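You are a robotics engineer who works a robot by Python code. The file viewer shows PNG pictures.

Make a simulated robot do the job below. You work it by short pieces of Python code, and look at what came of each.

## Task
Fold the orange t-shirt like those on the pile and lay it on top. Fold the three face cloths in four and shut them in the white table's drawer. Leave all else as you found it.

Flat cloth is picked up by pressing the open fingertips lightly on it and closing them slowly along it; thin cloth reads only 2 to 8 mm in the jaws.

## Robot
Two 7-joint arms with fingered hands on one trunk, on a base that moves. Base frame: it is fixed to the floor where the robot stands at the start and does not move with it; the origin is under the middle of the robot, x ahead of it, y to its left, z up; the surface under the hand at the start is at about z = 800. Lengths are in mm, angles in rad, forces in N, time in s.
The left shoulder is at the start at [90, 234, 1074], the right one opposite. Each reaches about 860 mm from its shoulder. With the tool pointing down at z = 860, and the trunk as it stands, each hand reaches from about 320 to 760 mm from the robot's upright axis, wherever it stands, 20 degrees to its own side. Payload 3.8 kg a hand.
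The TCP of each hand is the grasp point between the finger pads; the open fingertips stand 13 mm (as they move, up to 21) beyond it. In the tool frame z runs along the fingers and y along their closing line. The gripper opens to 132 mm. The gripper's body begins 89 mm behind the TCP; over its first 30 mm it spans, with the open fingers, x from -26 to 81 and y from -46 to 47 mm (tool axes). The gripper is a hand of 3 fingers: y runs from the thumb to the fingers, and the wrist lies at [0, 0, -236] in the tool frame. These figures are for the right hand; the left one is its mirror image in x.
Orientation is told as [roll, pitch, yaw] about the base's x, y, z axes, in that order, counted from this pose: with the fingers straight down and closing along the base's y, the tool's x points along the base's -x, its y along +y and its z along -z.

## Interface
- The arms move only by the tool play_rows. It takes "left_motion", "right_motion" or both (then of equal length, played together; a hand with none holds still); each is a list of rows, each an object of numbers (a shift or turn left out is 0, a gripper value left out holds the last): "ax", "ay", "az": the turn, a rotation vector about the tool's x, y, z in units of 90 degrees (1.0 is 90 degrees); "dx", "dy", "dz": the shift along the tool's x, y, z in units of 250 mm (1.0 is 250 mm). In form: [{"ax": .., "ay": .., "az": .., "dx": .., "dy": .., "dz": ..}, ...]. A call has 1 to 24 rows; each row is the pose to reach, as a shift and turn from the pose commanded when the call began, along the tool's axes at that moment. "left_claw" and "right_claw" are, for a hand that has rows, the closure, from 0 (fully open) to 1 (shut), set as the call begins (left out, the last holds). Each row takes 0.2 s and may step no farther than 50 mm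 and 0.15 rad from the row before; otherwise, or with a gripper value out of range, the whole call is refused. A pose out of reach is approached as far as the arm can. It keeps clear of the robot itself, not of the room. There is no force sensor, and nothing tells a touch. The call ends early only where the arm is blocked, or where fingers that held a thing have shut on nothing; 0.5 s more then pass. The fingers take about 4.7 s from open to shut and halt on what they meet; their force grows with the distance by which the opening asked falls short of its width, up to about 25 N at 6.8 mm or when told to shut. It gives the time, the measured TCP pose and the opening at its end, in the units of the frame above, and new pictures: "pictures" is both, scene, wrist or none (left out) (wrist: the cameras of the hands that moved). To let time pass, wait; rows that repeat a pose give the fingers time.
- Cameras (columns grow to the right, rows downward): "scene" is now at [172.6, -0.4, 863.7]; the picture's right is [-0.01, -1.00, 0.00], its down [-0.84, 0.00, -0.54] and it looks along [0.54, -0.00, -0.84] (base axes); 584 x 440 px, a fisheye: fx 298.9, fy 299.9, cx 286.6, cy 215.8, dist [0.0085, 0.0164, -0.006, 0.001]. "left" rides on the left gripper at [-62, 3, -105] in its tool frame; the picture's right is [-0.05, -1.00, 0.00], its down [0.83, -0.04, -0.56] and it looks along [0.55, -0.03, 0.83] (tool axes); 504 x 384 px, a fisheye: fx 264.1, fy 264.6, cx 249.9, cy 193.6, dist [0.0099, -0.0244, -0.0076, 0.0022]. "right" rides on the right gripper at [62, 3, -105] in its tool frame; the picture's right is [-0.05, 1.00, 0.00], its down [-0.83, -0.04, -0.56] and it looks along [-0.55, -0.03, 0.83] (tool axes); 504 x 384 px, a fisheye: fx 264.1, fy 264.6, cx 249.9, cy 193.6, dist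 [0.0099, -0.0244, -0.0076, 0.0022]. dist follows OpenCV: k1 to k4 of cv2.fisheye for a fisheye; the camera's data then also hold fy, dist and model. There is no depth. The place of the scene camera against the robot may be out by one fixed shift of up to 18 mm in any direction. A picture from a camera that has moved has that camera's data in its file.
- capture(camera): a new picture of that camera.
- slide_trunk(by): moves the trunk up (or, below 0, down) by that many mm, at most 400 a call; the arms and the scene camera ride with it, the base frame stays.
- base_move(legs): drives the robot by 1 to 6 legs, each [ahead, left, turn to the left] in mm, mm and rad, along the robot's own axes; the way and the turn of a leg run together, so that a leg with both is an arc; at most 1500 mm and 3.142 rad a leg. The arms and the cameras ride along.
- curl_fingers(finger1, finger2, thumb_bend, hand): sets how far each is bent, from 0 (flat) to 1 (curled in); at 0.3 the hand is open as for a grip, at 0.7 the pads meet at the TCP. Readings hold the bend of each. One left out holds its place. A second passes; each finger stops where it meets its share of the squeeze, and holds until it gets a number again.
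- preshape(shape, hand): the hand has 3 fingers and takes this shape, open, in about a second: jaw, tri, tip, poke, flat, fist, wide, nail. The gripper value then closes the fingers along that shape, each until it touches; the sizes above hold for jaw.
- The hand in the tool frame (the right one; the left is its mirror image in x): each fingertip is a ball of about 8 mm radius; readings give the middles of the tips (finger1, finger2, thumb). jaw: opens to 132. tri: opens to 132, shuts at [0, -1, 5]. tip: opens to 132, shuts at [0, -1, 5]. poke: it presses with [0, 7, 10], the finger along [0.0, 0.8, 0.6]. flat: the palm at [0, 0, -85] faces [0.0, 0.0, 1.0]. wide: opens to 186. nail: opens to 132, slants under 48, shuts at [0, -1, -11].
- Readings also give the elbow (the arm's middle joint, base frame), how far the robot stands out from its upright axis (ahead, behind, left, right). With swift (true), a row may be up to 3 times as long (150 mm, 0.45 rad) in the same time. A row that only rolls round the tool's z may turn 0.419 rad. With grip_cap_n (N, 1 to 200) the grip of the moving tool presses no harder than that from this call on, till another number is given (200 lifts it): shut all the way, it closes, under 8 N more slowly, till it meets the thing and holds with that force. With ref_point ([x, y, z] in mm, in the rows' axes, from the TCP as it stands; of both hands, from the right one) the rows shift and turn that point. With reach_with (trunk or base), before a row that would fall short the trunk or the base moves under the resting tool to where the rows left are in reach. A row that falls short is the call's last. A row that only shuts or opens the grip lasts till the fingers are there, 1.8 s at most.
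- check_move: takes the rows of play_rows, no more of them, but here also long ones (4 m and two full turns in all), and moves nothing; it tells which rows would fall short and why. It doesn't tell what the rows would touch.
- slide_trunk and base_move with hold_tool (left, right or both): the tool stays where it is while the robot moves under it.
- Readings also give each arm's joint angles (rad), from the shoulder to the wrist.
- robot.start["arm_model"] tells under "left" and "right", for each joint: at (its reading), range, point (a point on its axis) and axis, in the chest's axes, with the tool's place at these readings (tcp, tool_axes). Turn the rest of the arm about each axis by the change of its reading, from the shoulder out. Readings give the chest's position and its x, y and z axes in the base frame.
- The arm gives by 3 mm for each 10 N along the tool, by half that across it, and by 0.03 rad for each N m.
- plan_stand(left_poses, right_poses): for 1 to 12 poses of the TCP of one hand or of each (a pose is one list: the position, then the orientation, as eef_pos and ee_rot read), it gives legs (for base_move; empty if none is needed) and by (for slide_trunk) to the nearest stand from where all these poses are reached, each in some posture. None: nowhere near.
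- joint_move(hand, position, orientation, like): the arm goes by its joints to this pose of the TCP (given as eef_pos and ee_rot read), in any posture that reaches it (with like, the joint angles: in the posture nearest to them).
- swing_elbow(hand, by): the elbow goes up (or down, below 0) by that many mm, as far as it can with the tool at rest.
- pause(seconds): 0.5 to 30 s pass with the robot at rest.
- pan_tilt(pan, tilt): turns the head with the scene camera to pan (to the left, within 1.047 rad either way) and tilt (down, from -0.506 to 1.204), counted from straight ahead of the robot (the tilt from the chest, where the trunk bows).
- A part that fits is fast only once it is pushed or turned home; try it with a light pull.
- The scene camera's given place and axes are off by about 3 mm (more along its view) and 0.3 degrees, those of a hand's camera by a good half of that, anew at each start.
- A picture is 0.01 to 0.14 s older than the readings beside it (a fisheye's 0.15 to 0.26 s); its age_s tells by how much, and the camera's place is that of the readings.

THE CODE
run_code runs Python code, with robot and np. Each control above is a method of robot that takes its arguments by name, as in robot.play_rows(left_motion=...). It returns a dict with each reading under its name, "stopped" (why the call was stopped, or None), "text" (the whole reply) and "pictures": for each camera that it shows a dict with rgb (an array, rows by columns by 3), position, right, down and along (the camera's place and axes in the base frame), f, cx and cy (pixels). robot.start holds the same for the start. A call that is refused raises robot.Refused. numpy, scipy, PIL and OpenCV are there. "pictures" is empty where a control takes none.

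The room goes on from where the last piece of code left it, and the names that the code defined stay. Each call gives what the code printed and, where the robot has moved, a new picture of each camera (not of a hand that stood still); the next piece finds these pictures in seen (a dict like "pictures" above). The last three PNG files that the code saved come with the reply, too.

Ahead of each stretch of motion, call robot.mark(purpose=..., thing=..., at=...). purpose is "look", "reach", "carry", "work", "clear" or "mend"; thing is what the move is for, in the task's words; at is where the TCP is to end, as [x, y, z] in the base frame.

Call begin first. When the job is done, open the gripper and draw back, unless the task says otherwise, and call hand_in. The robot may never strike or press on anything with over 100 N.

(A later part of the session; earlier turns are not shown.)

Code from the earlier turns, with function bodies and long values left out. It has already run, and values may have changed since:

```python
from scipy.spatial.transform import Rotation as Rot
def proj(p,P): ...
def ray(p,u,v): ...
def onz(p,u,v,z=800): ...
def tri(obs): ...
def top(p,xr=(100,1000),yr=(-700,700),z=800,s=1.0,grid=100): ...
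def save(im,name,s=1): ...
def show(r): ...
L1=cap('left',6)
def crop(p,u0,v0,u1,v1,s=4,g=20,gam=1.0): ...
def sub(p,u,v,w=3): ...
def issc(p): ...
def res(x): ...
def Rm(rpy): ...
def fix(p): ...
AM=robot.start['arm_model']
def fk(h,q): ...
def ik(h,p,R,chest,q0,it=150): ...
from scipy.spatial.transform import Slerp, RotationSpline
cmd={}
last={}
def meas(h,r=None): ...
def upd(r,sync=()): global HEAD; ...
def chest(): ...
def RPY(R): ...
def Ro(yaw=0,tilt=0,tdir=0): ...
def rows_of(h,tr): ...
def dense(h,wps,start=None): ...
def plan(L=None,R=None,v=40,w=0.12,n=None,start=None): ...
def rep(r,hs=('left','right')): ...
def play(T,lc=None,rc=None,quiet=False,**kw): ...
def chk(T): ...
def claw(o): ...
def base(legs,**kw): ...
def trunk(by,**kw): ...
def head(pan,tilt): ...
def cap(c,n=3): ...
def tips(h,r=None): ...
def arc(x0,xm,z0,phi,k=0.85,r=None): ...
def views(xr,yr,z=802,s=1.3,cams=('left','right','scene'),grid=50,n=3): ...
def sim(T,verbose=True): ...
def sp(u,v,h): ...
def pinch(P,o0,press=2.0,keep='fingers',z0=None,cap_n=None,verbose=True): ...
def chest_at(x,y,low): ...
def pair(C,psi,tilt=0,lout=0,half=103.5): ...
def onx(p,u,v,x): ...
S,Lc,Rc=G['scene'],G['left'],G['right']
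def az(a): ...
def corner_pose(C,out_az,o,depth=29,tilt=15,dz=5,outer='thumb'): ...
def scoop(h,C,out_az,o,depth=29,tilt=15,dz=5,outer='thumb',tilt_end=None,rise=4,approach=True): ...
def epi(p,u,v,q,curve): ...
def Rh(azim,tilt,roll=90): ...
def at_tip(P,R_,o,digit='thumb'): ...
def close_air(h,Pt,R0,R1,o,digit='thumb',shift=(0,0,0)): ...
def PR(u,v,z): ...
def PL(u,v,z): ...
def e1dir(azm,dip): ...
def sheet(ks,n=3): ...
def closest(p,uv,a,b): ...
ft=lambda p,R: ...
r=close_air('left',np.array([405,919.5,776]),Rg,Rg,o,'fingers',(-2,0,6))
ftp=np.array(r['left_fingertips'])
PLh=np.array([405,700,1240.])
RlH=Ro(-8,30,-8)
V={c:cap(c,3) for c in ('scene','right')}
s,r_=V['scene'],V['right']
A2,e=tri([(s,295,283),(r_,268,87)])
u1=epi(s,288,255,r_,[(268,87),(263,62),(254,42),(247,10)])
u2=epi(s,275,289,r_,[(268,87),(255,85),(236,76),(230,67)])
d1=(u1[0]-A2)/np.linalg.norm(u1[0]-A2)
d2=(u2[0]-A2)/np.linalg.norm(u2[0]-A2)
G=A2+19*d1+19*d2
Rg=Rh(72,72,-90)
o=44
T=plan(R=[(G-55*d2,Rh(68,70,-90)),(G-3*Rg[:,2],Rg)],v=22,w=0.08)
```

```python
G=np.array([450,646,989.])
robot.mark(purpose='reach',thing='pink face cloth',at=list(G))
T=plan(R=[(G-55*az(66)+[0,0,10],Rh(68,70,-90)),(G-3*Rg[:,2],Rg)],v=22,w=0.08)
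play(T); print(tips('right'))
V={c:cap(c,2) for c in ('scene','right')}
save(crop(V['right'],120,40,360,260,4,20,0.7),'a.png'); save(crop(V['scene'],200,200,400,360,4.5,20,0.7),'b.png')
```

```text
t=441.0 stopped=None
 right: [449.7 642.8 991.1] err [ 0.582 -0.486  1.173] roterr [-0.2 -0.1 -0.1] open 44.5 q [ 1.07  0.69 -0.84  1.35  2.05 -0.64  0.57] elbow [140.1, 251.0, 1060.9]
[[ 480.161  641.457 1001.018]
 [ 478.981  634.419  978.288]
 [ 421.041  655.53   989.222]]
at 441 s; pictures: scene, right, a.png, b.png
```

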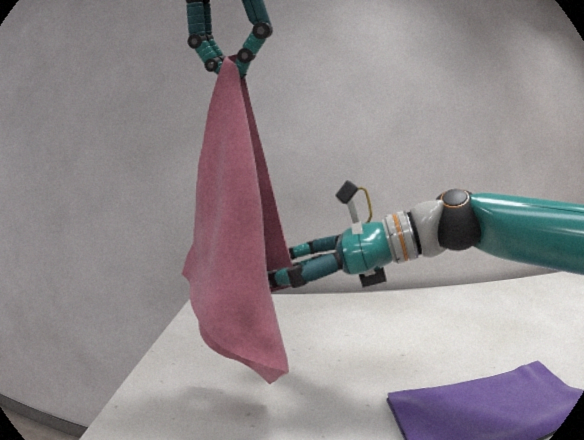

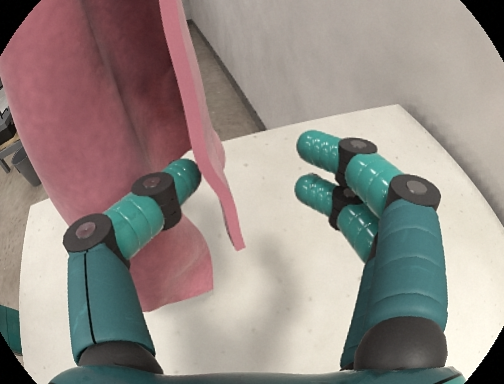

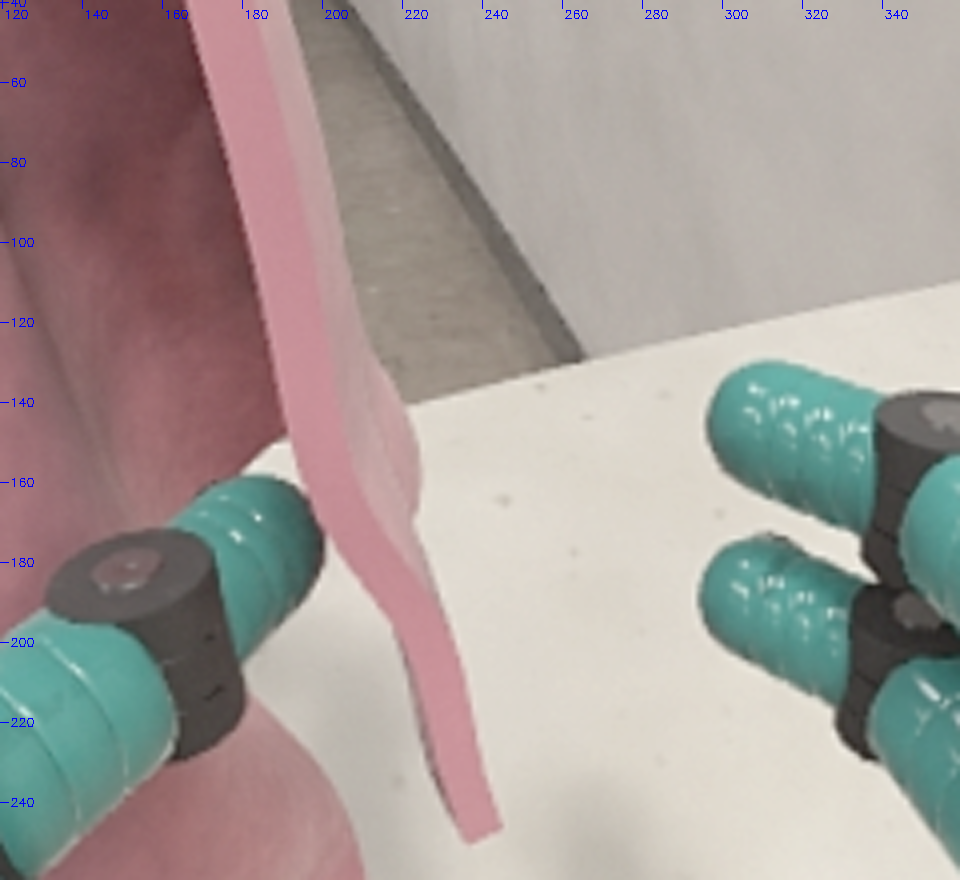

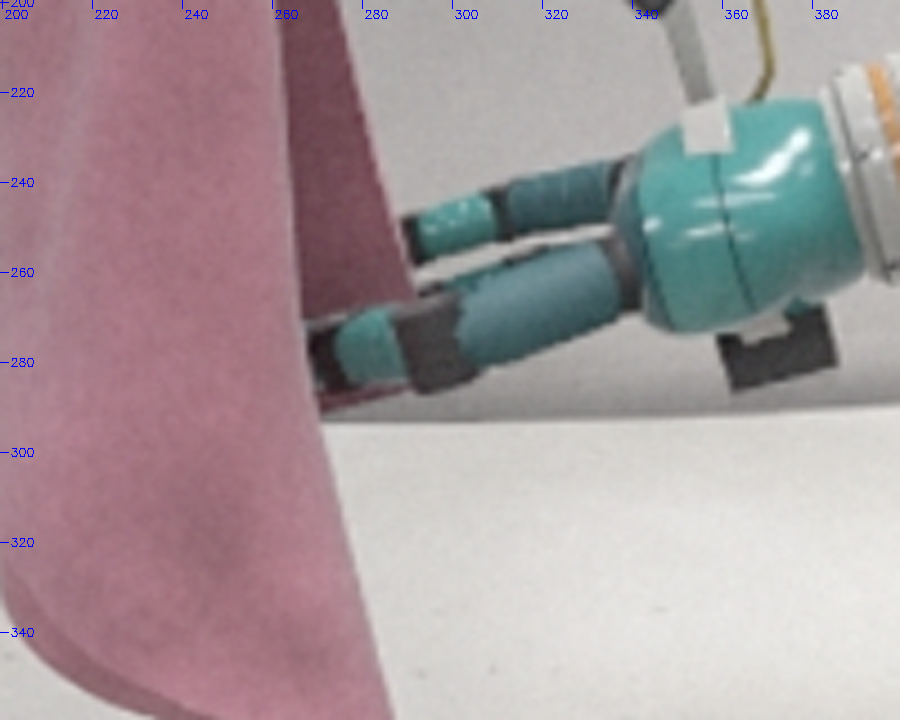

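```python
pg=cmd['right'][0]-7*Rg[:,1]+[0,0,3]
r=play(plan(R=[(pg,Rg)],n=10),rc=1); print(r['right_fingertips'])
D=np.linalg.norm(cmd['left'][0]-cmd['right'][0]); print(D)
Y=692; hh=(D-2)/2
robot.mark(purpose='work',thing='pink face cloth',at=[425,Y+hh,1140])
Rl1=Rh(-90,78,90); Rr1=Rh(90,8,-90)
Lw=[((410,735,1218),Rh(-45,45,90)),((418,785,1178),Rh(-75,66,90)),((425,Y+hh,1140),Rl1)]
Rw=[((438,600,1018),Rh(80,50,-90)),((430,560,1076),Rh(87,28,-90)),((425,Y-hh,1140),Rr1)]
T=plan(L=Lw,R=Rw,v=28,w=0.11)
ds=[round(np.linalg.norm(a[0]-b[0])) for a,b in zip(T['left'],T['right'])]; print(ds)
if sim(T) and max(ds)<=D+1:
    play(T)
    V={c:cap(c,1) for c in ('scene','right','left')}
    save(V['scene']['rgb'],'a.png',2); print(last['left_fingertips'],last['right_fingertips'])
```

```text
t=445.5 stopped=None
 right: [442.5 645.  994.2] err [ 0.039 -0.45   1.273] roterr [-0.2 -0.1 -0.1] open 0.0 q [ 1.07  0.7  -0.86  1.4   2.03 -0.62  0.61] elbow [138.0, 246.0, 1062.0]
[[11.6, 4.1, 6.0], [-11.9, 5.0, 5.9], [-0.3, -9.1, 3.6]]
255.7813714940671
[256, 255, 254, 252, 250, 247, 245, 243, 242, 243, 244, 245, 247, 247, 247, 248, 250, 252, 254]
left err 0.1 margins [0.95 1.29 1.37 0.8  1.28 0.46 0.11] q4 0.97 1.72 elbow z 1136
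right err 0.1 margins [1.05 0.98 1.31 0.82 0.83 0.29 2.23] q4 0.86 1.39 elbow z 1064
t=449.7 stopped=None
 left: [ 424.7  818.1 1141.6] err [-0.3   -0.791  1.6  ] roterr [ 0.  -0.2 -0. ] open 0.0 q [ 1.16  0.93 -0.53  0.97 -0.7   1.5  -2.88] elbow [131.1, 1060.1, 1132.0]
 right: [ 424.6  564.9 1141.4] err [-0.4   -0.209  1.4  ] roterr [-0.1  0.1 -0.2] open 0.0 q [ 1.92  0.58 -1.26  0.86  1.86 -1.72  0.73] elbow [187.2, 367.1, 1298.9]
[[-11.7, 1.1, 5.8], [11.8, 1.8, 5.9], [0.1, -7.9, 3.7]] [[11.6, 4.1, 6.0], [-11.9, 5.0, 5.9], [-0.3, -9.1, 3.6]]
at 451 s; pictures: scene, right, left, a.png
```

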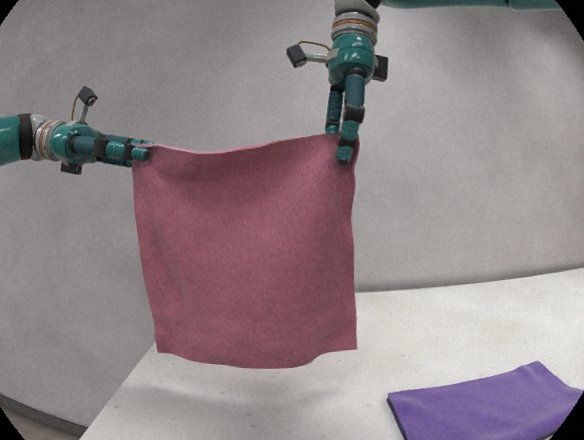

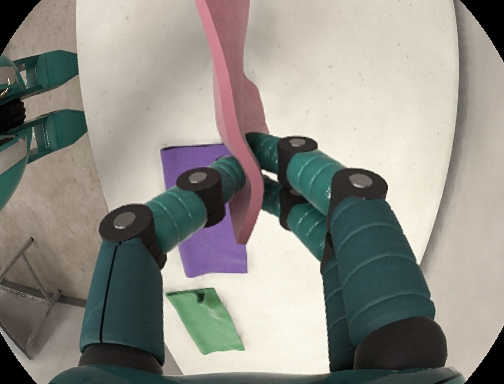

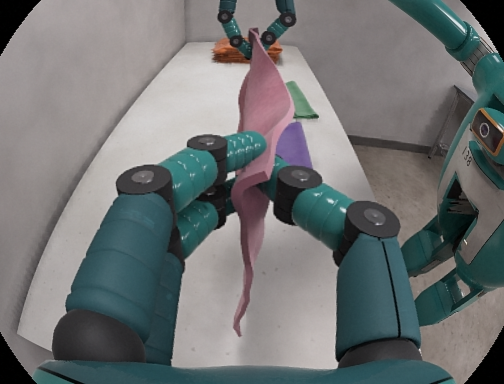

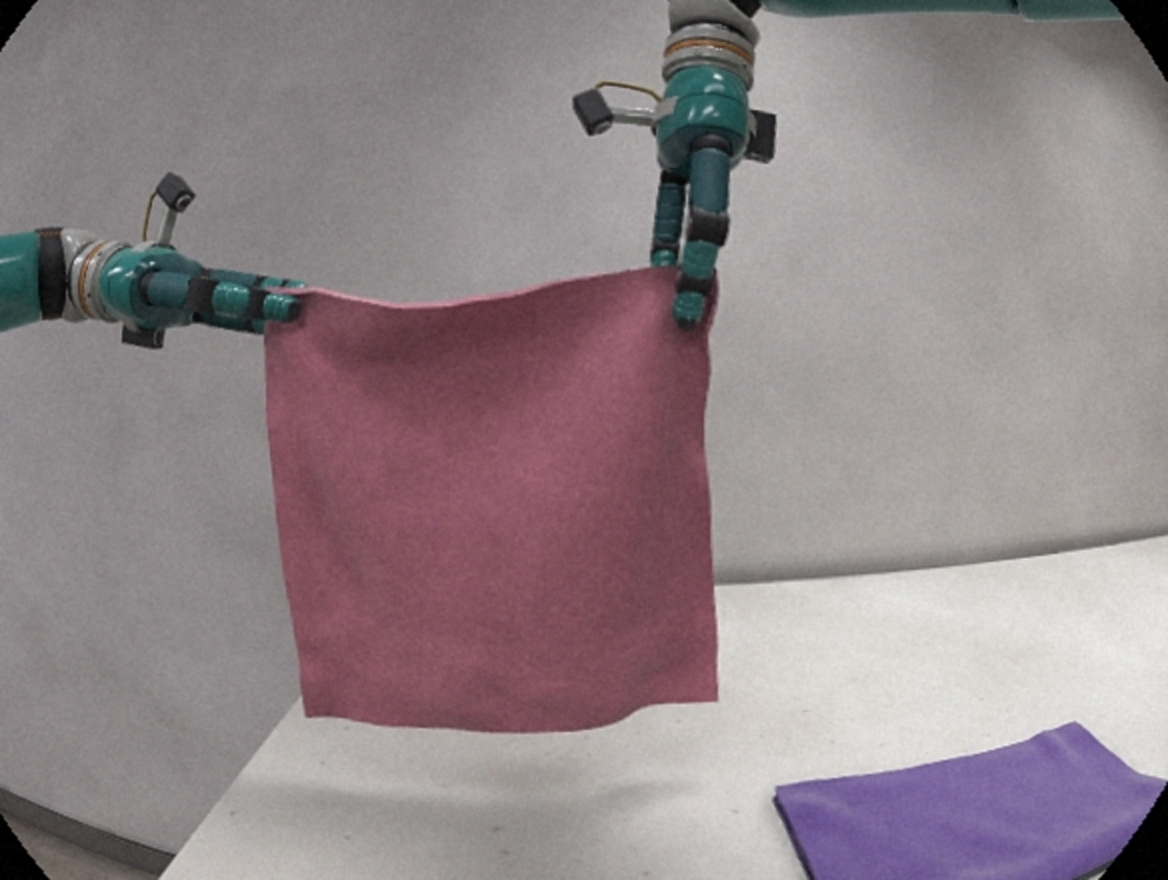

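```python
Y=684; hh=131
robot.mark(purpose='work',thing='pink face cloth',at=[255,Y+hh,974])
W=[(412,1084,hh),(362,1046,hh),(302,1002,hh),(255,957,hh)]
T=plan(L=[((x,Y+h,z+17),Rh(-90,76-2*i,90)) for i,(x,z,h) in enumerate(W)],R=[((x,Y-h,z),Rr1) for i,(x,z,h) in enumerate(W)],v=20)
print(len(T['left']))
if sim(T):
    play(T); head(0.1,0.45)
    V=views((170,520),(470,910),802,2.0)
    save(V['scene']['rgb'],'c.png',2)
```

```text
17
left err 0.3 margins [1.64 1.33 2.02 0.75 2.12 0.51 0.02] q4 0.97 1.76 elbow z 1070
right err 0.3 margins [1.06 0.99 1.21 0.56 1.01 0.3  1.65] q4 0.87 1.95 elbow z 1223
t=455.4 stopped=None
 left: [254.9 814.4 975.1] err [-0.1 -0.6  1.1] roterr [-0.   0.   0.1] open 0.0 q [ 0.42  1.08 -0.3   1.76 -0.87  1.19 -2.88] elbow [-26.1, 1139.7, 1039.0]
 right: [255.5 553.  958.2] err [0.5 0.  1.2] roterr [-0.2 -0.   0.1] open 0.0 q [ 1.6   0.92 -1.36  1.95  1.66 -1.32  1.35] elbow [163.0, 238.1, 1226.9]
at 457 s; pictures: scene, right, left, a.png, b.png, c.png
```

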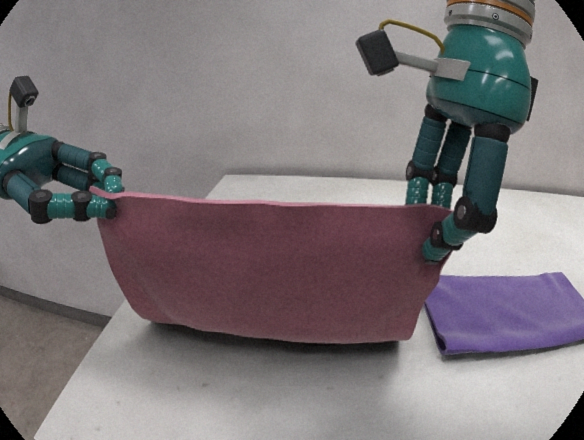

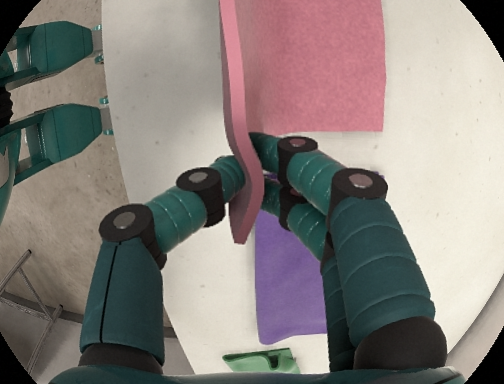

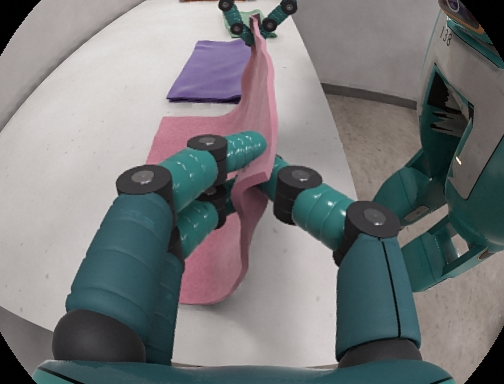

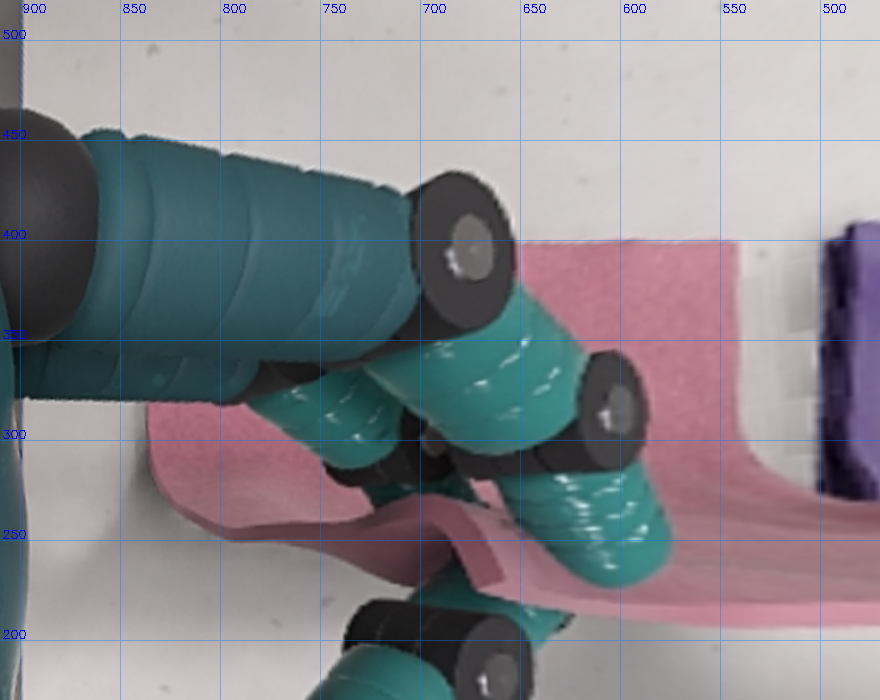

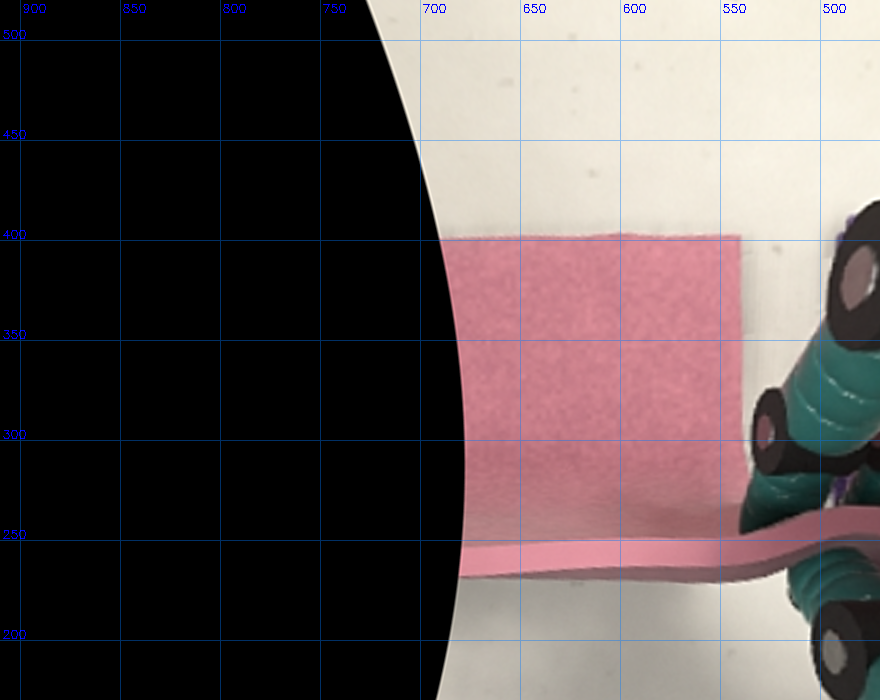

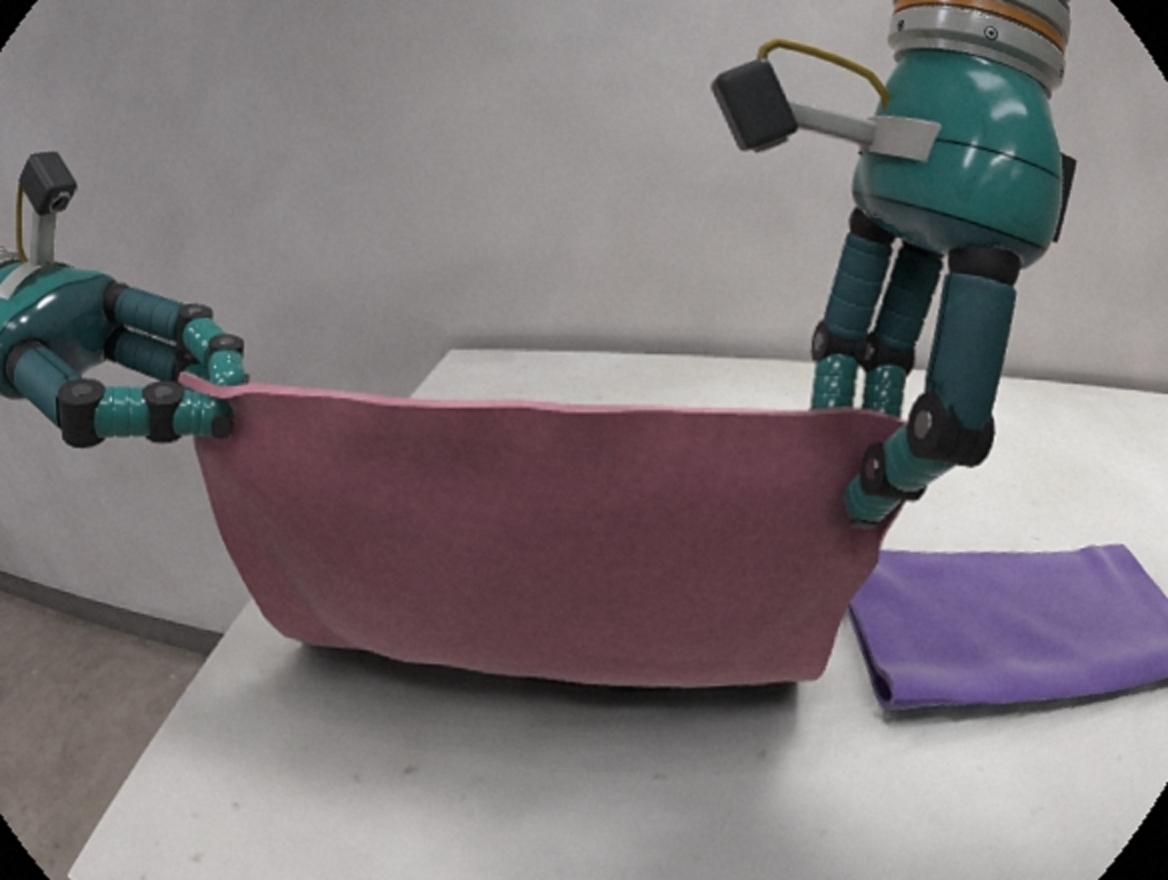

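```python
XE=401
robot.mark(purpose='work',thing='pink face cloth',at=[XE-13,814,830])
Lw=[((XE-128,815,952),Ro(-82,68,-90)),((XE-93,815,906),Ro(-58,62,-90)),((XE-52,814,861),Ro(-28,56,-90)),((XE-13,814,830),Ro(-8,51,-90))]
Rw=[((XE-137,553,937),Ro(-90,8,100)),((XE-109,553,898),Ro(-90,9,140)),((XE-73,554,861),Ro(-90,15,170)),((XE-40,554,835),Ro(-90,21,180))]
T=plan(L=Lw,R=Rw,v=17)
print(len(T['left']),[round(np.linalg.norm(a[0]-b[0])) for a,b in zip(T['left'],T['right'])])
if sim(T):
    play(T); print(tips('left'),tips('right'))
    V=views((190,470),(490,900),806,2.2)
```

```text
16 [263, 263, 263, 263, 263, 263, 263, 262, 262, 261, 261, 261, 261, 261, 261, 261]
left err 0.2 margins [1.59 1.24 1.71 0.77 1.84 0.8  0.13] q4 1.03 1.75 elbow z 1038
right err 0.2 margins [1.38 0.71 1.1  0.57 1.03 0.4  1.66] q4 0.65 1.94 elbow z 1133
t=460.5 stopped=None
 left: [388.2 813.7 831.4] err [ 0.2 -0.3  1.4] roterr [ 0.2 -0.1  0.2] open 0.0 q [ 0.92  0.84 -0.84  1.04 -1.05  1.22 -1.68] elbow [103.0, 1053.9, 1052.0]
 right: [360.8 554.  836.9] err [-0.2  0.   1.9] roterr [ 0.1 -0.2 -0. ] open 0.0 q [ 1.5   0.32 -1.44  0.66  1.8  -1.61  0.61] elbow [194.9, 406.1, 1132.0]
[[399.963 808.91  828.172]
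 [376.085 810.261 825.097]
 [387.023 805.89  835.106]] [[362.505 565.614 829.858]
 [363.377 542.114 829.585]
 [351.015 553.702 836.765]]
at 461 s; pictures: scene, right, left, a.png, b.png, c.png
```

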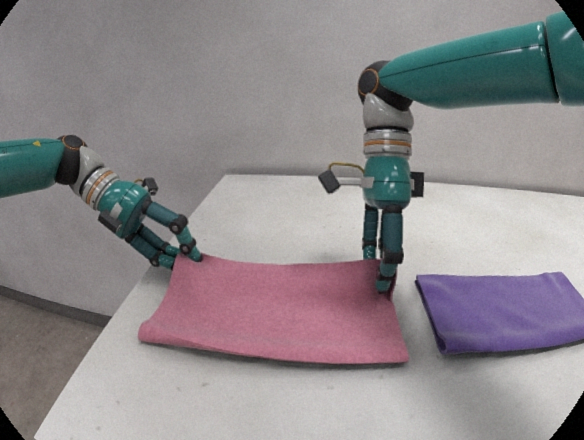

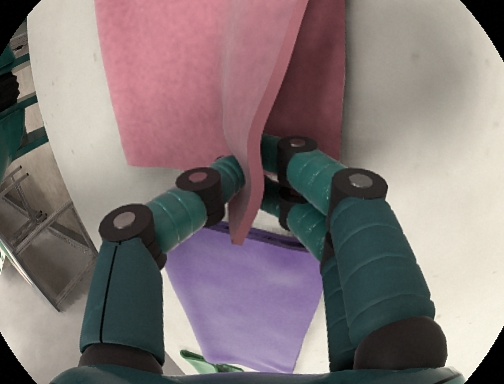

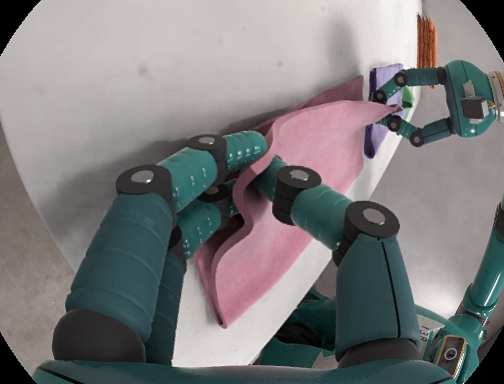

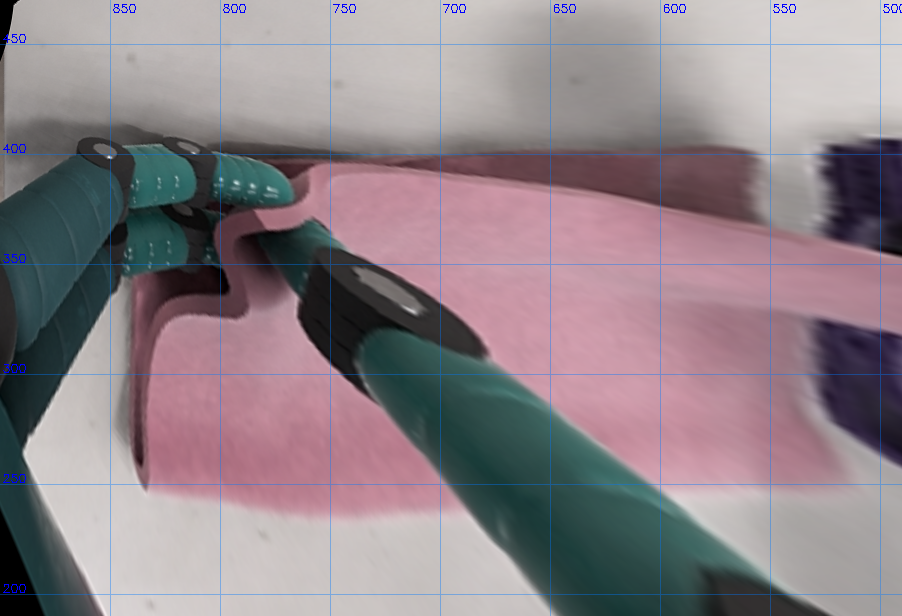

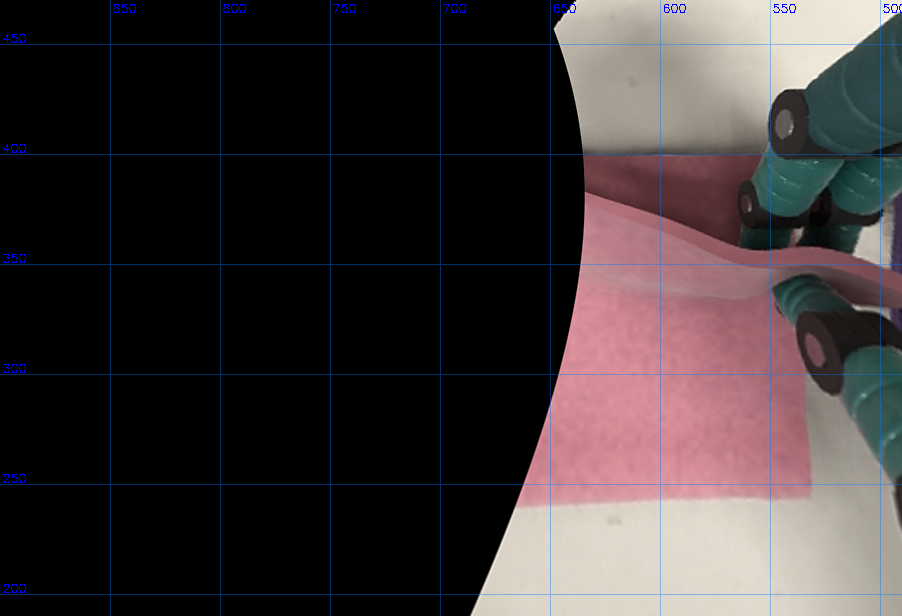

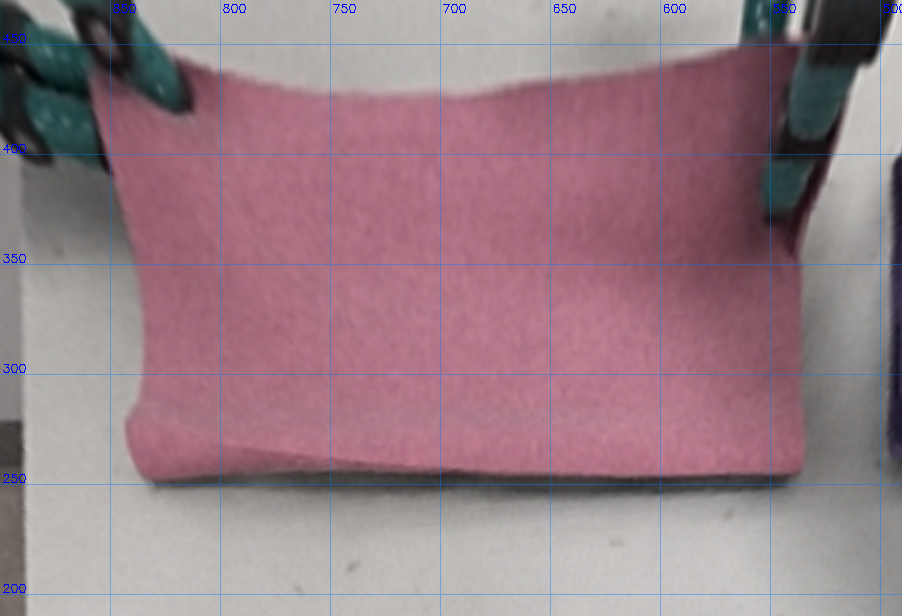

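```python
RlE=Lw[-1][1]; RrE=Rw[-1][1]
pl=cmd['left'][0].copy(); pr=cmd['right'][0].copy()
robot.mark(purpose='clear',thing='pink face cloth',at=[300,890,960])
n=7; Rr2=Ro(-90,8,180); sl=Slerp([0,1],Rot.from_matrix([RrE,Rr2]))
f0=pl+RlE@np.array([0,5,5.])
T={'left':[(f0+np.array([8,26,-6])*(i/n)**1.5-RlE@np.array([0,5+min(36,5.6*i)/2*1.15,5]),RlE) for i in range(1,n+1)],
   'right':[(pr+np.array([19,0,5])*i/n,sl(i/n).as_matrix()) for i in range(1,n+1)]}
st={h:T[h][-1] for h in T}
T2=plan(L=[(st['left'][0]+[12,26,14],RlE),((365,890,925),Ro(-15,38,-70)),((290,900,960),Ro(-25,25,-30))],R=[(st['right'][0]+[14,-4,35],Rr2),((365,530,930),Ro(-80,3,180)),((290,450,1000),Ro(-60,8,0))],v=34,start=st)
T={h:T[h]+T2[h] for h in T}
if sim(T):
    play(T,lc=claw(40),rc=claw(44))
    V=views((190,470),(490,900),806,2.2,cams=('left','scene'))
```

```text
left err 0.2 margins [1.99 1.04 1.67 0.33 1.11 0.68 1.24] q4 0.9 2.19 elbow z 1052
right err 0.3 margins [1.32 0.74 1.1  0.51 1.07 0.42 2.19] q4 0.71 2.0 elbow z 1134
t=464.8 stopped=None
 left: [289.9 899.3 961.1] err [-0.1 -0.7  1.1] roterr [-0.1 -0.2  0.3] open 40.9 q [ 0.98  1.52 -0.89  2.19 -1.76  1.07 -1.02] elbow [-0.1, 1167.0, 1205.2]
 right: [ 290.2  449.5 1001.6] err [ 0.2 -0.5  1.6] roterr [ 0.1  0.1 -0.2] open 45.1 q [ 1.67  1.15 -1.38  2.    1.61 -1.41  0.69] elbow [120.0, 184.9, 1265.0]
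at 465 s; pictures: scene, right, left, a.png, b.png
```

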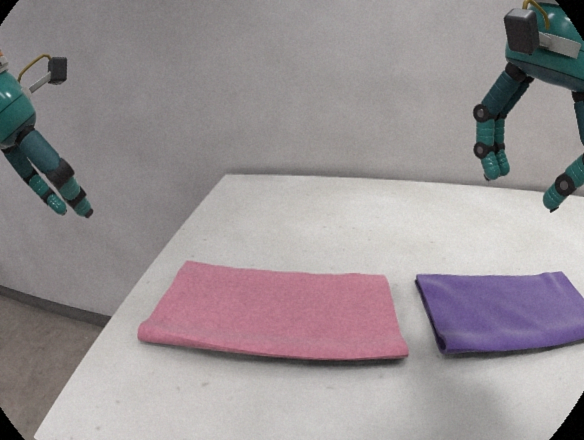

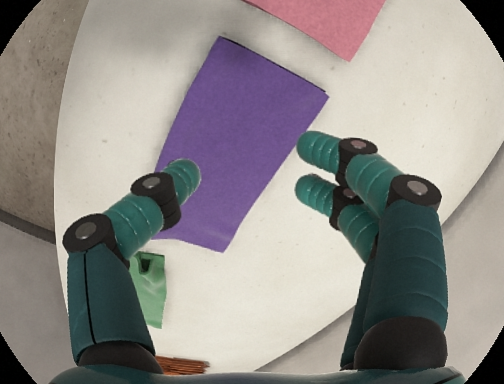

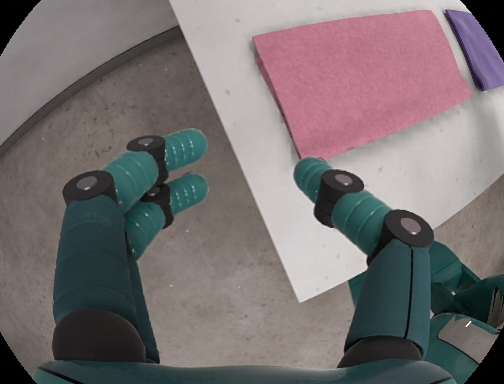

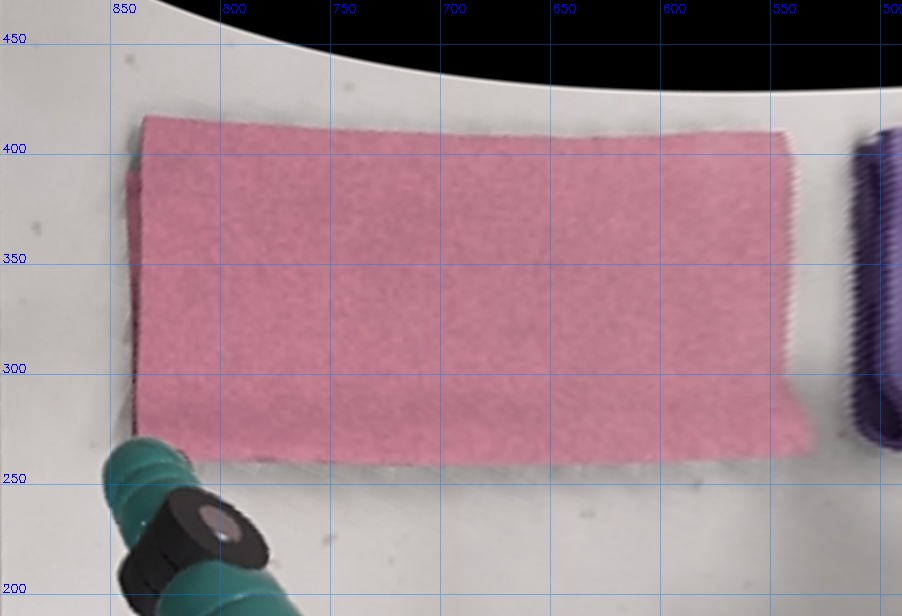

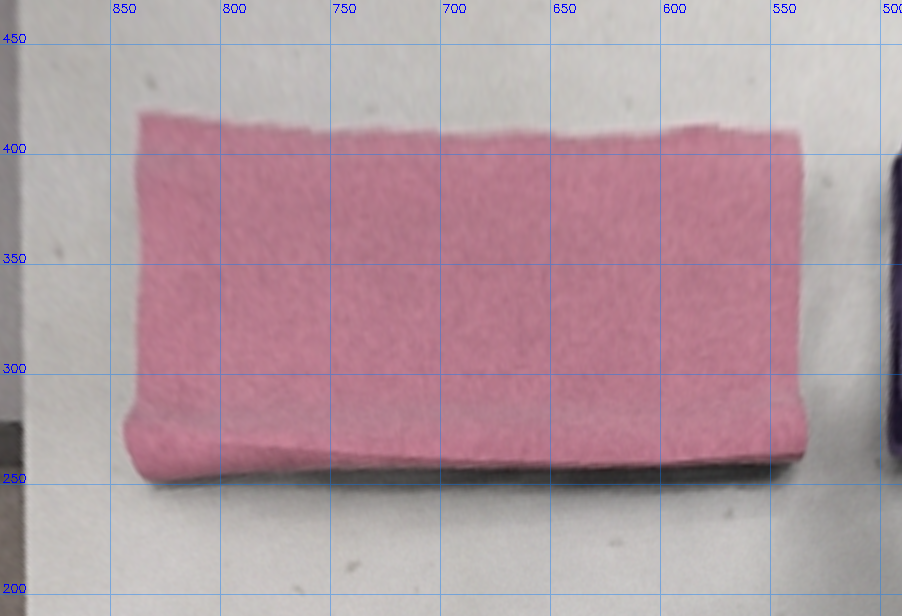

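```python
bx,by,bh=last['robot x, y, heading']; cp,cR=chest()
Rz_=lambda a:Rot.from_euler('z',a).as_matrix()
cp_rel=Rz_(-bh)@(cp-[bx,by,0]); cR_rel=Rz_(-bh)@cR
def chest_b(x,y,hd): return (Rz_(hd)@cp_rel+[x,y,0],Rz_(hd)@cR_rel)
def track(h,poses,ch,q0,verbose=True):
    q=np.array(q0,float); Q=[];E=[];EL=[]
    for i,(p,R) in enumerate(poses):
        q,e,el=ik(h,np.array(p,float),R,ch,q,200 if i==0 else 60); Q.append(q);E.append(e);EL.append(el)
    Q=np.array(Q); lo,hi=np.array(AM[h]['range']).T
    if verbose: print('  err',round(max(E),1),'minmargin',np.minimum(Q-lo,hi-Q).min(0).round(2),'q0',Q[0].round(2),'q1',Q[-1].round(2),'elb',EL[0].round(),EL[-1].round())
    return Q,E
for st in [(-130,80,0),(-150,80,0.35),(-150,70,0.6)]:
    ch=chest_b(*st); print(st)
    for nm,R in (('az0 t45 y-90',Ro(-90,45,0)),('az35 t50 y-70',Ro(-70,50,35)),('az35 t50 y110',Ro(110,50,35))):
        print(' ',nm); track('left',[((x,550,679),R) for x in range(71,-290,-30)],ch,[0.5,1.0,-1.2,1.8,-1.5,0.8,-1.0 if 'y-' in nm else 1.5])
    print('  strips')
    for p in [(330,688,815),(328,346,815),(275,-10,815)]: track('left',[(p,Ro(0))],ch,[1.5,0.8,-1.5,1.4,-1.4,1.3,-0.5])
```

```text
(-130, 80, 0)
  az0 t45 y-90
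  err 10.4 minmargin [0.02 1.17 2.18 0.63 0.02 1.08 0.02] q0 [-0.75  0.86 -0.06  1.88 -2.83  0.13 -2.66] q1 [-1.13  0.81 -0.39  1.29 -2.63 -0.93 -2.98] elb [-318.  547. 1047.] [-397.  503. 1128.]
  az35 t50 y-70
  err 156.0 minmargin [1.36 0.84 0.02 0.5  0.02 0.02 2.77] q0 [ 1.08  0.71 -2.55  2.   -2.84  1.74 -0.23] q1 [ 0.2   0.44 -2.55  1.47 -2.84  1.99  0.12] elb [ 135.  471. 1035.] [-114.  443.  881.]
  az35 t50 y110
  err 38.6 minmargin [0.02 0.15 2.03 0.48 0.02 1.28 2.42] q0 [-0.52 -0.25  0.53  2.02 -2.78  0.54 -0.51] q1 [-1.13  0.25  0.07  1.31 -2.84 -0.72  0.14] elb [-287.  248.  909.] [-437.  354. 1069.]
  strips
  err 0.1 minmargin [1.85 1.25 1.08 0.84 1.65 0.87 1.16] q0 [ 1.12  1.32 -1.48  0.87 -1.21  1.14 -1.84] q1 [ 1.12  1.32 -1.48  0.87 -1.21  1.14 -1.84] elb [  73.  587. 1166.] [  73.  587. 1166.]
  err 0.0 minmargin [1.6  1.44 0.98 0.81 1.23 0.89 2.32] q0 [ 1.37  1.12 -1.59  1.7  -1.63  1.12 -0.68] q1 [ 1.37  1.12 -1.59  1.7  -1.63  1.12 -0.68] elb [ 136.  534. 1183.] [ 136.  534. 1183.]
  err 0.0 minmargin [1.37 0.65 0.97 1.14 1.24 0.77 2.9 ] q0 [ 1.59  0.25 -1.6   1.37 -1.63  1.23 -0.11] q1 [ 1.59  0.25 -1.6   1.37 -1.63  1.23 -0.11] elb [ 216.  266. 1151.] [ 216.  266. 1151.]
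(-150, 80, 0.35)
  az0 t45 y-90
  err 48.2 minmargin [0.02 0.9  1.95 0.67 0.02 0.71 0.02] q0 [-1.09  0.6   0.18  1.84 -2.8  -0.04 -2.69] q1 [-1.13  0.57 -0.62  0.9  -2.37 -1.3  -2.98] elb [-283.  523. 1078.] [-310.  498. 1084.]
  az35 t50 y-70
  err 93.2 minmargin [0.97 0.73 0.02 0.54 0.02 0.02 2.59] q0 [ 0.75  0.82 -2.55  1.98 -2.84  1.89  0.1 ] q1 [-0.18  0.33 -2.55  1.15 -2.84  1.99  0.42] elb [170. 417. 972.] [-148.  403.  878.]
  az35 t50 y110
  err 183.0 minmargin [0.89 0.57 0.02 0.46 0.02 0.02 0.02] q0 [ 0.88  0.94 -2.55  2.04 -2.84  1.72  2.98] q1 [-0.26  0.17 -2.55  0.86 -2.84  1.99  2.98] elb [ 196.  431. 1018.] [-188.  363.  880.]
  strips
  err 0.1 minmargin [1.97 0.79 0.73 1.03 2.09 1.1  0.99] q0 [ 1.    1.78 -1.83  1.06 -0.77  0.91 -2.01] q1 [ 1.    1.78 -1.83  1.06 -0.77  0.91 -2.01] elb [ 114.  564. 1217.] [ 114.  564. 1217.]
  err 0.0 minmargin [1.72 0.93 0.92 0.56 1.23 1.01 2.39] q0 [ 1.24  1.64 -1.64  1.95 -1.64  1.   -0.61] q1 [ 1.24  1.64 -1.64  1.95 -1.64  1.   -0.61] elb [ 161.  532. 1215.] [ 161.  532. 1215.]
  err 0.0 minmargin [1.45 1.11 0.92 0.8  1.18 0.8  2.87] q0 [ 1.52  0.71 -1.65  1.72 -1.68  1.21  0.13] q1 [ 1.52  0.71 -1.65  1.72 -1.68  1.21  0.13] elb [ 281.  268. 1160.] [ 281.  268. 1160.]
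(-150, 70, 0.6)
  az0 t45 y-90
  err 66.2 minmargin [0.02 0.69 1.69 0.35 0.02 0.41 0.02] q0 [-1.13  0.38  0.24  1.55 -2.84 -0.33 -2.66] q1 [-1.04  0.29 -0.87  0.39 -2.06 -1.6  -2.82] elb [-222.  479. 1056.] [-247.  431. 1024.]
  az35 t50 y-70
  err 71.3 minmargin [0.73 0.61 0.02 0.63 0.02 0.02 2.4 ] q0 [ 0.43  0.82 -2.55  1.88 -2.84  1.94  0.41] q1 [-0.42  0.21 -2.55  0.98 -2.84  1.99  0.59] elb [178. 365. 925.] [-152.  372.  900.]
  az35 t50 y110
  err 198.5 minmargin [0.73 0.47 0.21 0.52 0.02 0.02 0.02] q0 [ 0.49  1.1  -2.23  1.99 -2.84  1.76  2.98] q1 [-0.42  0.07 -2.35  0.76 -2.84  1.99  2.98] elb [216. 408. 991.] [-173.  327.  895.]
  strips
  err 0.3 minmargin [1.79 0.62 0.02 0.98 2.71 1.18 0.55] q0 [ 1.17  1.95 -2.55  1.02 -0.15  0.83 -2.45] q1 [ 1.17  1.95 -2.55  1.02 -0.15  0.83 -2.45] elb [ 180.  501. 1231.] [ 180.  501. 1231.]
  err 0.0 minmargin [1.83 0.53 0.79 0.42 1.24 1.19 2.35] q0 [ 1.14  2.04 -1.77  2.1  -1.63  0.82 -0.65] q1 [ 1.14  2.04 -1.77  2.1  -1.63  0.82 -0.65] elb [ 173.  500. 1255.] [ 173.  500. 1255.]
  err 0.0 minmargin [1.52 1.48 0.89 0.5  1.1  0.82 2.69] q0 [ 1.45  1.08 -1.68  2.01 -1.76  1.19  0.31] q1 [ 1.45  1.08 -1.68  2.01 -1.76  1.19  0.31] elb [ 331.  260. 1168.] [ 331.  260. 1168.]
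at 465 s; pictures: none, as the robot has not moved
```

```python
print('cart',onz(Lc,150,315,0).round(),onz(Lc,185,315,0).round(),'L1',onz(L1,150,310,0).round())
save(crop(Lc,0,220,300,384,4,20,0.7),'a.png')
for st in [(-450,100,0),(-540,100,0),(-540,100,0.25)]:
    ch=chest_b(*st); print(st)
    for nm,R,q7 in (('az0 t50 y90',Ro(90,50,0),1.5),('az0 t50 y-90',Ro(-90,50,0),-1.5),('az20 t52 y100',Ro(100,52,20),1.5),('az20 t52 y-80',Ro(-80,52,20),-1.5)):
        for seed in ([0.5,1.0,-1.2,1.8,-2.0,0.8,q7+1],[0.3,0.5,-0.3,1.8,0,-0.5,q7-1]):
            print(' ',nm,end=''); track('left',[((x,550,679),R) for x in range(71,-290,-30)],ch,seed)
```

```text
cart [-1624.  1300.     0.] [-1542.   969.     0.] L1 [-1533.   987.     0.]
(-450, 100, 0)
  az0 t50 y90  err 0.2 minmargin [0.3  1.12 1.98 0.64 0.02 1.67 2.2 ] q0 [ 0.27  0.94 -0.59  1.34 -2.83  0.29  0.81] q1 [-0.85  0.72 -0.04  1.87 -2.84 -0.03  0.35] elb [-365.  586.  983.] [-677.  529. 1046.]
  az0 t50 y90  err 0.0 minmargin [1.26 1.12 0.9  0.61 1.62 0.93 2.22] q0 [ 0.77  1.16 -1.55  1.35 -0.62 -0.39 -0.78] q1 [ 0.11  1.44 -1.67  1.9  -1.24 -1.08 -0.53] elb [-278.  602. 1073.] [-433.  656. 1108.]
  az0 t50 y-90  err 0.1 minmargin [0.3  1.12 1.98 0.64 0.02 1.67 0.21] q0 [ 0.26  0.94 -0.58  1.34 -2.82  0.29 -2.36] q1 [-0.85  0.72 -0.04  1.87 -2.84 -0.03 -2.79] elb [-366.  585.  982.] [-677.  529. 1046.]
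  az0 t50 y-90  err 0.0 minmargin [0.92 0.08 1.34 0.61 1.77 0.68 1.55] q0 [ 0.47 -0.04  1.03  1.35  0.46 -0.97 -1.1 ] q1 [-0.23 -0.32  1.22  1.9   1.09 -1.32 -1.46] elb [-315.  338.  881.] [-540.  264.  881.]
  az20 t52 y100  err 137.8 minmargin [1.55 0.96 0.02 0.49 0.02 0.04 0.05] q0 [ 1.41  0.72 -2.55  1.36 -2.84  0.81  2.53] q1 [ 0.98  0.56 -2.55  2.03 -2.84  1.96  2.95] elb [-134.  466. 1124.] [-199.  457.  990.]
  az20 t52 y100  err 0.0 minmargin [1.44 1.24 0.69 0.51 1.98 0.59 1.98] q0 [ 0.88  1.08 -1.69  1.43 -0.2  -0.78 -1.02] q1 [ 0.29  1.31 -1.88  2.   -0.88 -1.42 -0.7 ] elb [-247.  581. 1069.] [-401.  643. 1072.]
  az20 t52 y-80  err 36.7 minmargin [0.31 0.79 2.43 0.56 0.02 1.42 0.02] q0 [ 0.15  0.48  0.05  1.37 -2.84  0.57 -2.98] q1 [-0.84  0.39  0.12  1.95 -2.84  0.16 -2.98] elb [-395.  489.  896.] [-702.  441. 1003.]
  az20 t52 y-80  err 0.2 minmargin [0.65 0.02 1.29 0.52 1.8  1.16 1.69] q0 [ 0.63 -0.26  1.27  1.43  0.19 -0.71 -1.14] q1 [-0.5  -0.38  0.82  1.99  1.07 -0.78 -1.32] elb [-289.  264.  902.] [-597.  234.  915.]
(-540, 100, 0)
  az0 t50 y90  err 0.2 minmargin [0.52 1.16 1.47 0.66 0.02 1.67 1.86] q0 [ 0.7   0.91 -1.09  0.93 -2.84  0.12  1.14] q1 [-0.63  0.76 -0.06  1.86 -2.84  0.16  0.41] elb [-346.  553. 1014.] [-713.  550. 1006.]
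  az0 t50 y90  err 0.1 minmargin [1.49 1.13 0.88 0.63 1.8  1.08 2.28] q0 [ 0.89  0.95 -1.54  0.94 -0.68 -0.16 -0.69] q1 [ 0.34  1.44 -1.69  1.89 -1.07 -0.93 -0.57] elb [-318.  552. 1046.] [-482.  653. 1111.]
  az0 t50 y-90  err 0.2 minmargin [0.52 1.16 1.48 0.66 0.02 1.67 0.27] q0 [ 0.7   0.91 -1.09  0.93 -2.82  0.12 -2.02] q1 [-0.63  0.76 -0.06  1.86 -2.84  0.16 -2.73] elb [-347.  553. 1014.] [-713.  550. 1006.]
  az0 t50 y-90  err 0.1 minmargin [1.16 0.09 1.31 0.63 2.   0.69 1.62] q0 [ 0.71  0.1   1.11  0.93  0.36 -0.79 -1.14] q1 [ 0.01 -0.32  1.25  1.89  0.86 -1.32 -1.38] elb [-331.  370.  923.] [-561.  267.  867.]
  az20 t52 y100  err 22.9 minmargin [1.82 0.02 0.28 0.55 0.02 0.57 0.92] q0 [ 1.15 -0.03  2.17  0.98 -2.84  0.5  -2.08] q1 [ 0.81 -0.38  2.28  1.97 -2.53  1.43 -1.94] elb [-257.  299.  996.] [-373.  219.  922.]
  az20 t52 y100  err 0.2 minmargin [1.76 1.27 0.56 0.54 2.19 0.67 2.03] q0 [ 1.06  0.87 -1.88  1.03 -0.04 -0.56 -0.97] q1 [ 0.61  1.29 -2.    1.97 -0.68 -1.33 -0.69] elb [-280.  522. 1064.] [-427.  632. 1083.]
  az20 t52 y-80  err 36.7 minmargin [0.53 0.8  2.43 0.59 0.02 1.42 0.02] q0 [ 0.47  0.49 -0.04  0.95 -2.84  0.46 -2.98] q1 [-0.62  0.4   0.14  1.93 -2.84  0.37 -2.98] elb [-383.  475.  924.] [-735.  459.  953.]
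  az20 t52 y-80  err 0.3 minmargin [0.9  0.02 1.04 0.55 2.1  1.16 1.61] q0 [ 0.91 -0.1   1.53  1.03  0.04 -0.52 -1.27] q1 [-0.25 -0.38  0.86  1.97  0.77 -0.8  -1.14] elb [-301.  298.  948.] [-624.  241.  886.]
(-540, 100, 0.25)
  az0 t50 y90  err 0.1 minmargin [0.23 0.99 2.03 0.65 0.02 1.71 1.99] q0 [ 0.18  1.09 -0.53  1.19 -2.84  0.2   1.01] q1 [-0.92  0.59  0.14  1.86 -2.84  0.02  0.41] elb [-354.  572. 1003.] [-688.  533. 1035.]
  az0 t50 y90  err 0.1 minmargin [0.92 1.05 1.25 0.62 1.7  0.93 2.28] q0 [ 0.5   1.27 -1.23  1.21 -0.66 -0.28 -0.72] q1 [-0.23  1.48 -1.32  1.89 -1.16 -1.08 -0.46] elb [-298.  575. 1062.] [-430.  639. 1114.]
  az0 t50 y-90  err 0.1 minmargin [0.23 0.99 2.03 0.65 0.02 1.71 0.27] q0 [ 0.18  1.09 -0.53  1.19 -2.84  0.2  -2.14] q1 [-0.92  0.59  0.14  1.86 -2.84  0.02 -2.73] elb [-354.  572. 1003.] [-688.  533. 1035.]
  az0 t50 y-90  err 66.8 minmargin [1.74 1.25 0.02 0.89 1.81 0.51 0.02] q0 [ 1.17  1.13 -2.5   1.19 -0.78 -0.64 -2.98] q1 [ 0.59  1.26 -2.55  1.62 -1.06 -1.5  -2.98] elb [-202.  504. 1112.] [-313.  582. 1060.]
  az20 t52 y100  err 18.3 minmargin [1.49 0.02 0.42 0.52 0.02 0.66 1.32] q0 [ 0.64 -0.    1.46  1.28 -2.84  0.67 -1.2 ] q1 [ 0.46 -0.38  2.15  1.99 -2.3   1.35 -1.68] elb [-307.  279.  894.] [-426.  195.  879.]
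  az20 t52 y100  err 0.0 minmargin [1.28 1.12 0.86 0.51 2.09 0.58 2.02] q0 [ 0.73  1.23 -1.55  1.31 -0.15 -0.68 -0.98] q1 [ 0.13  1.4  -1.7   2.   -0.77 -1.43 -0.59] elb [-261.  551. 1071.] [-385.  621. 1080.]
  az20 t52 y-80  err 30.1 minmargin [0.3  0.63 2.19 0.56 0.02 1.41 0.02] q0 [ 0.13  0.55  0.27  1.24 -2.84  0.56 -2.98] q1 [-0.85  0.23  0.31  1.96 -2.84  0.25 -2.98] elb [-393.  474.  898.] [-715.  436.  980.]
  az20 t52 y-80  err 91.6 minmargin [1.74 1.37 0.02 0.82 2.21 0.3  0.02] q0 [ 1.14  1.03 -2.55  1.08 -0.52 -0.61 -2.98] q1 [ 0.59  1.07 -2.55  1.7  -0.58 -1.71 -2.98] elb [-194.  483. 1089.] [-302.  548. 1011.]
at 465 s; pictures: a.png
```

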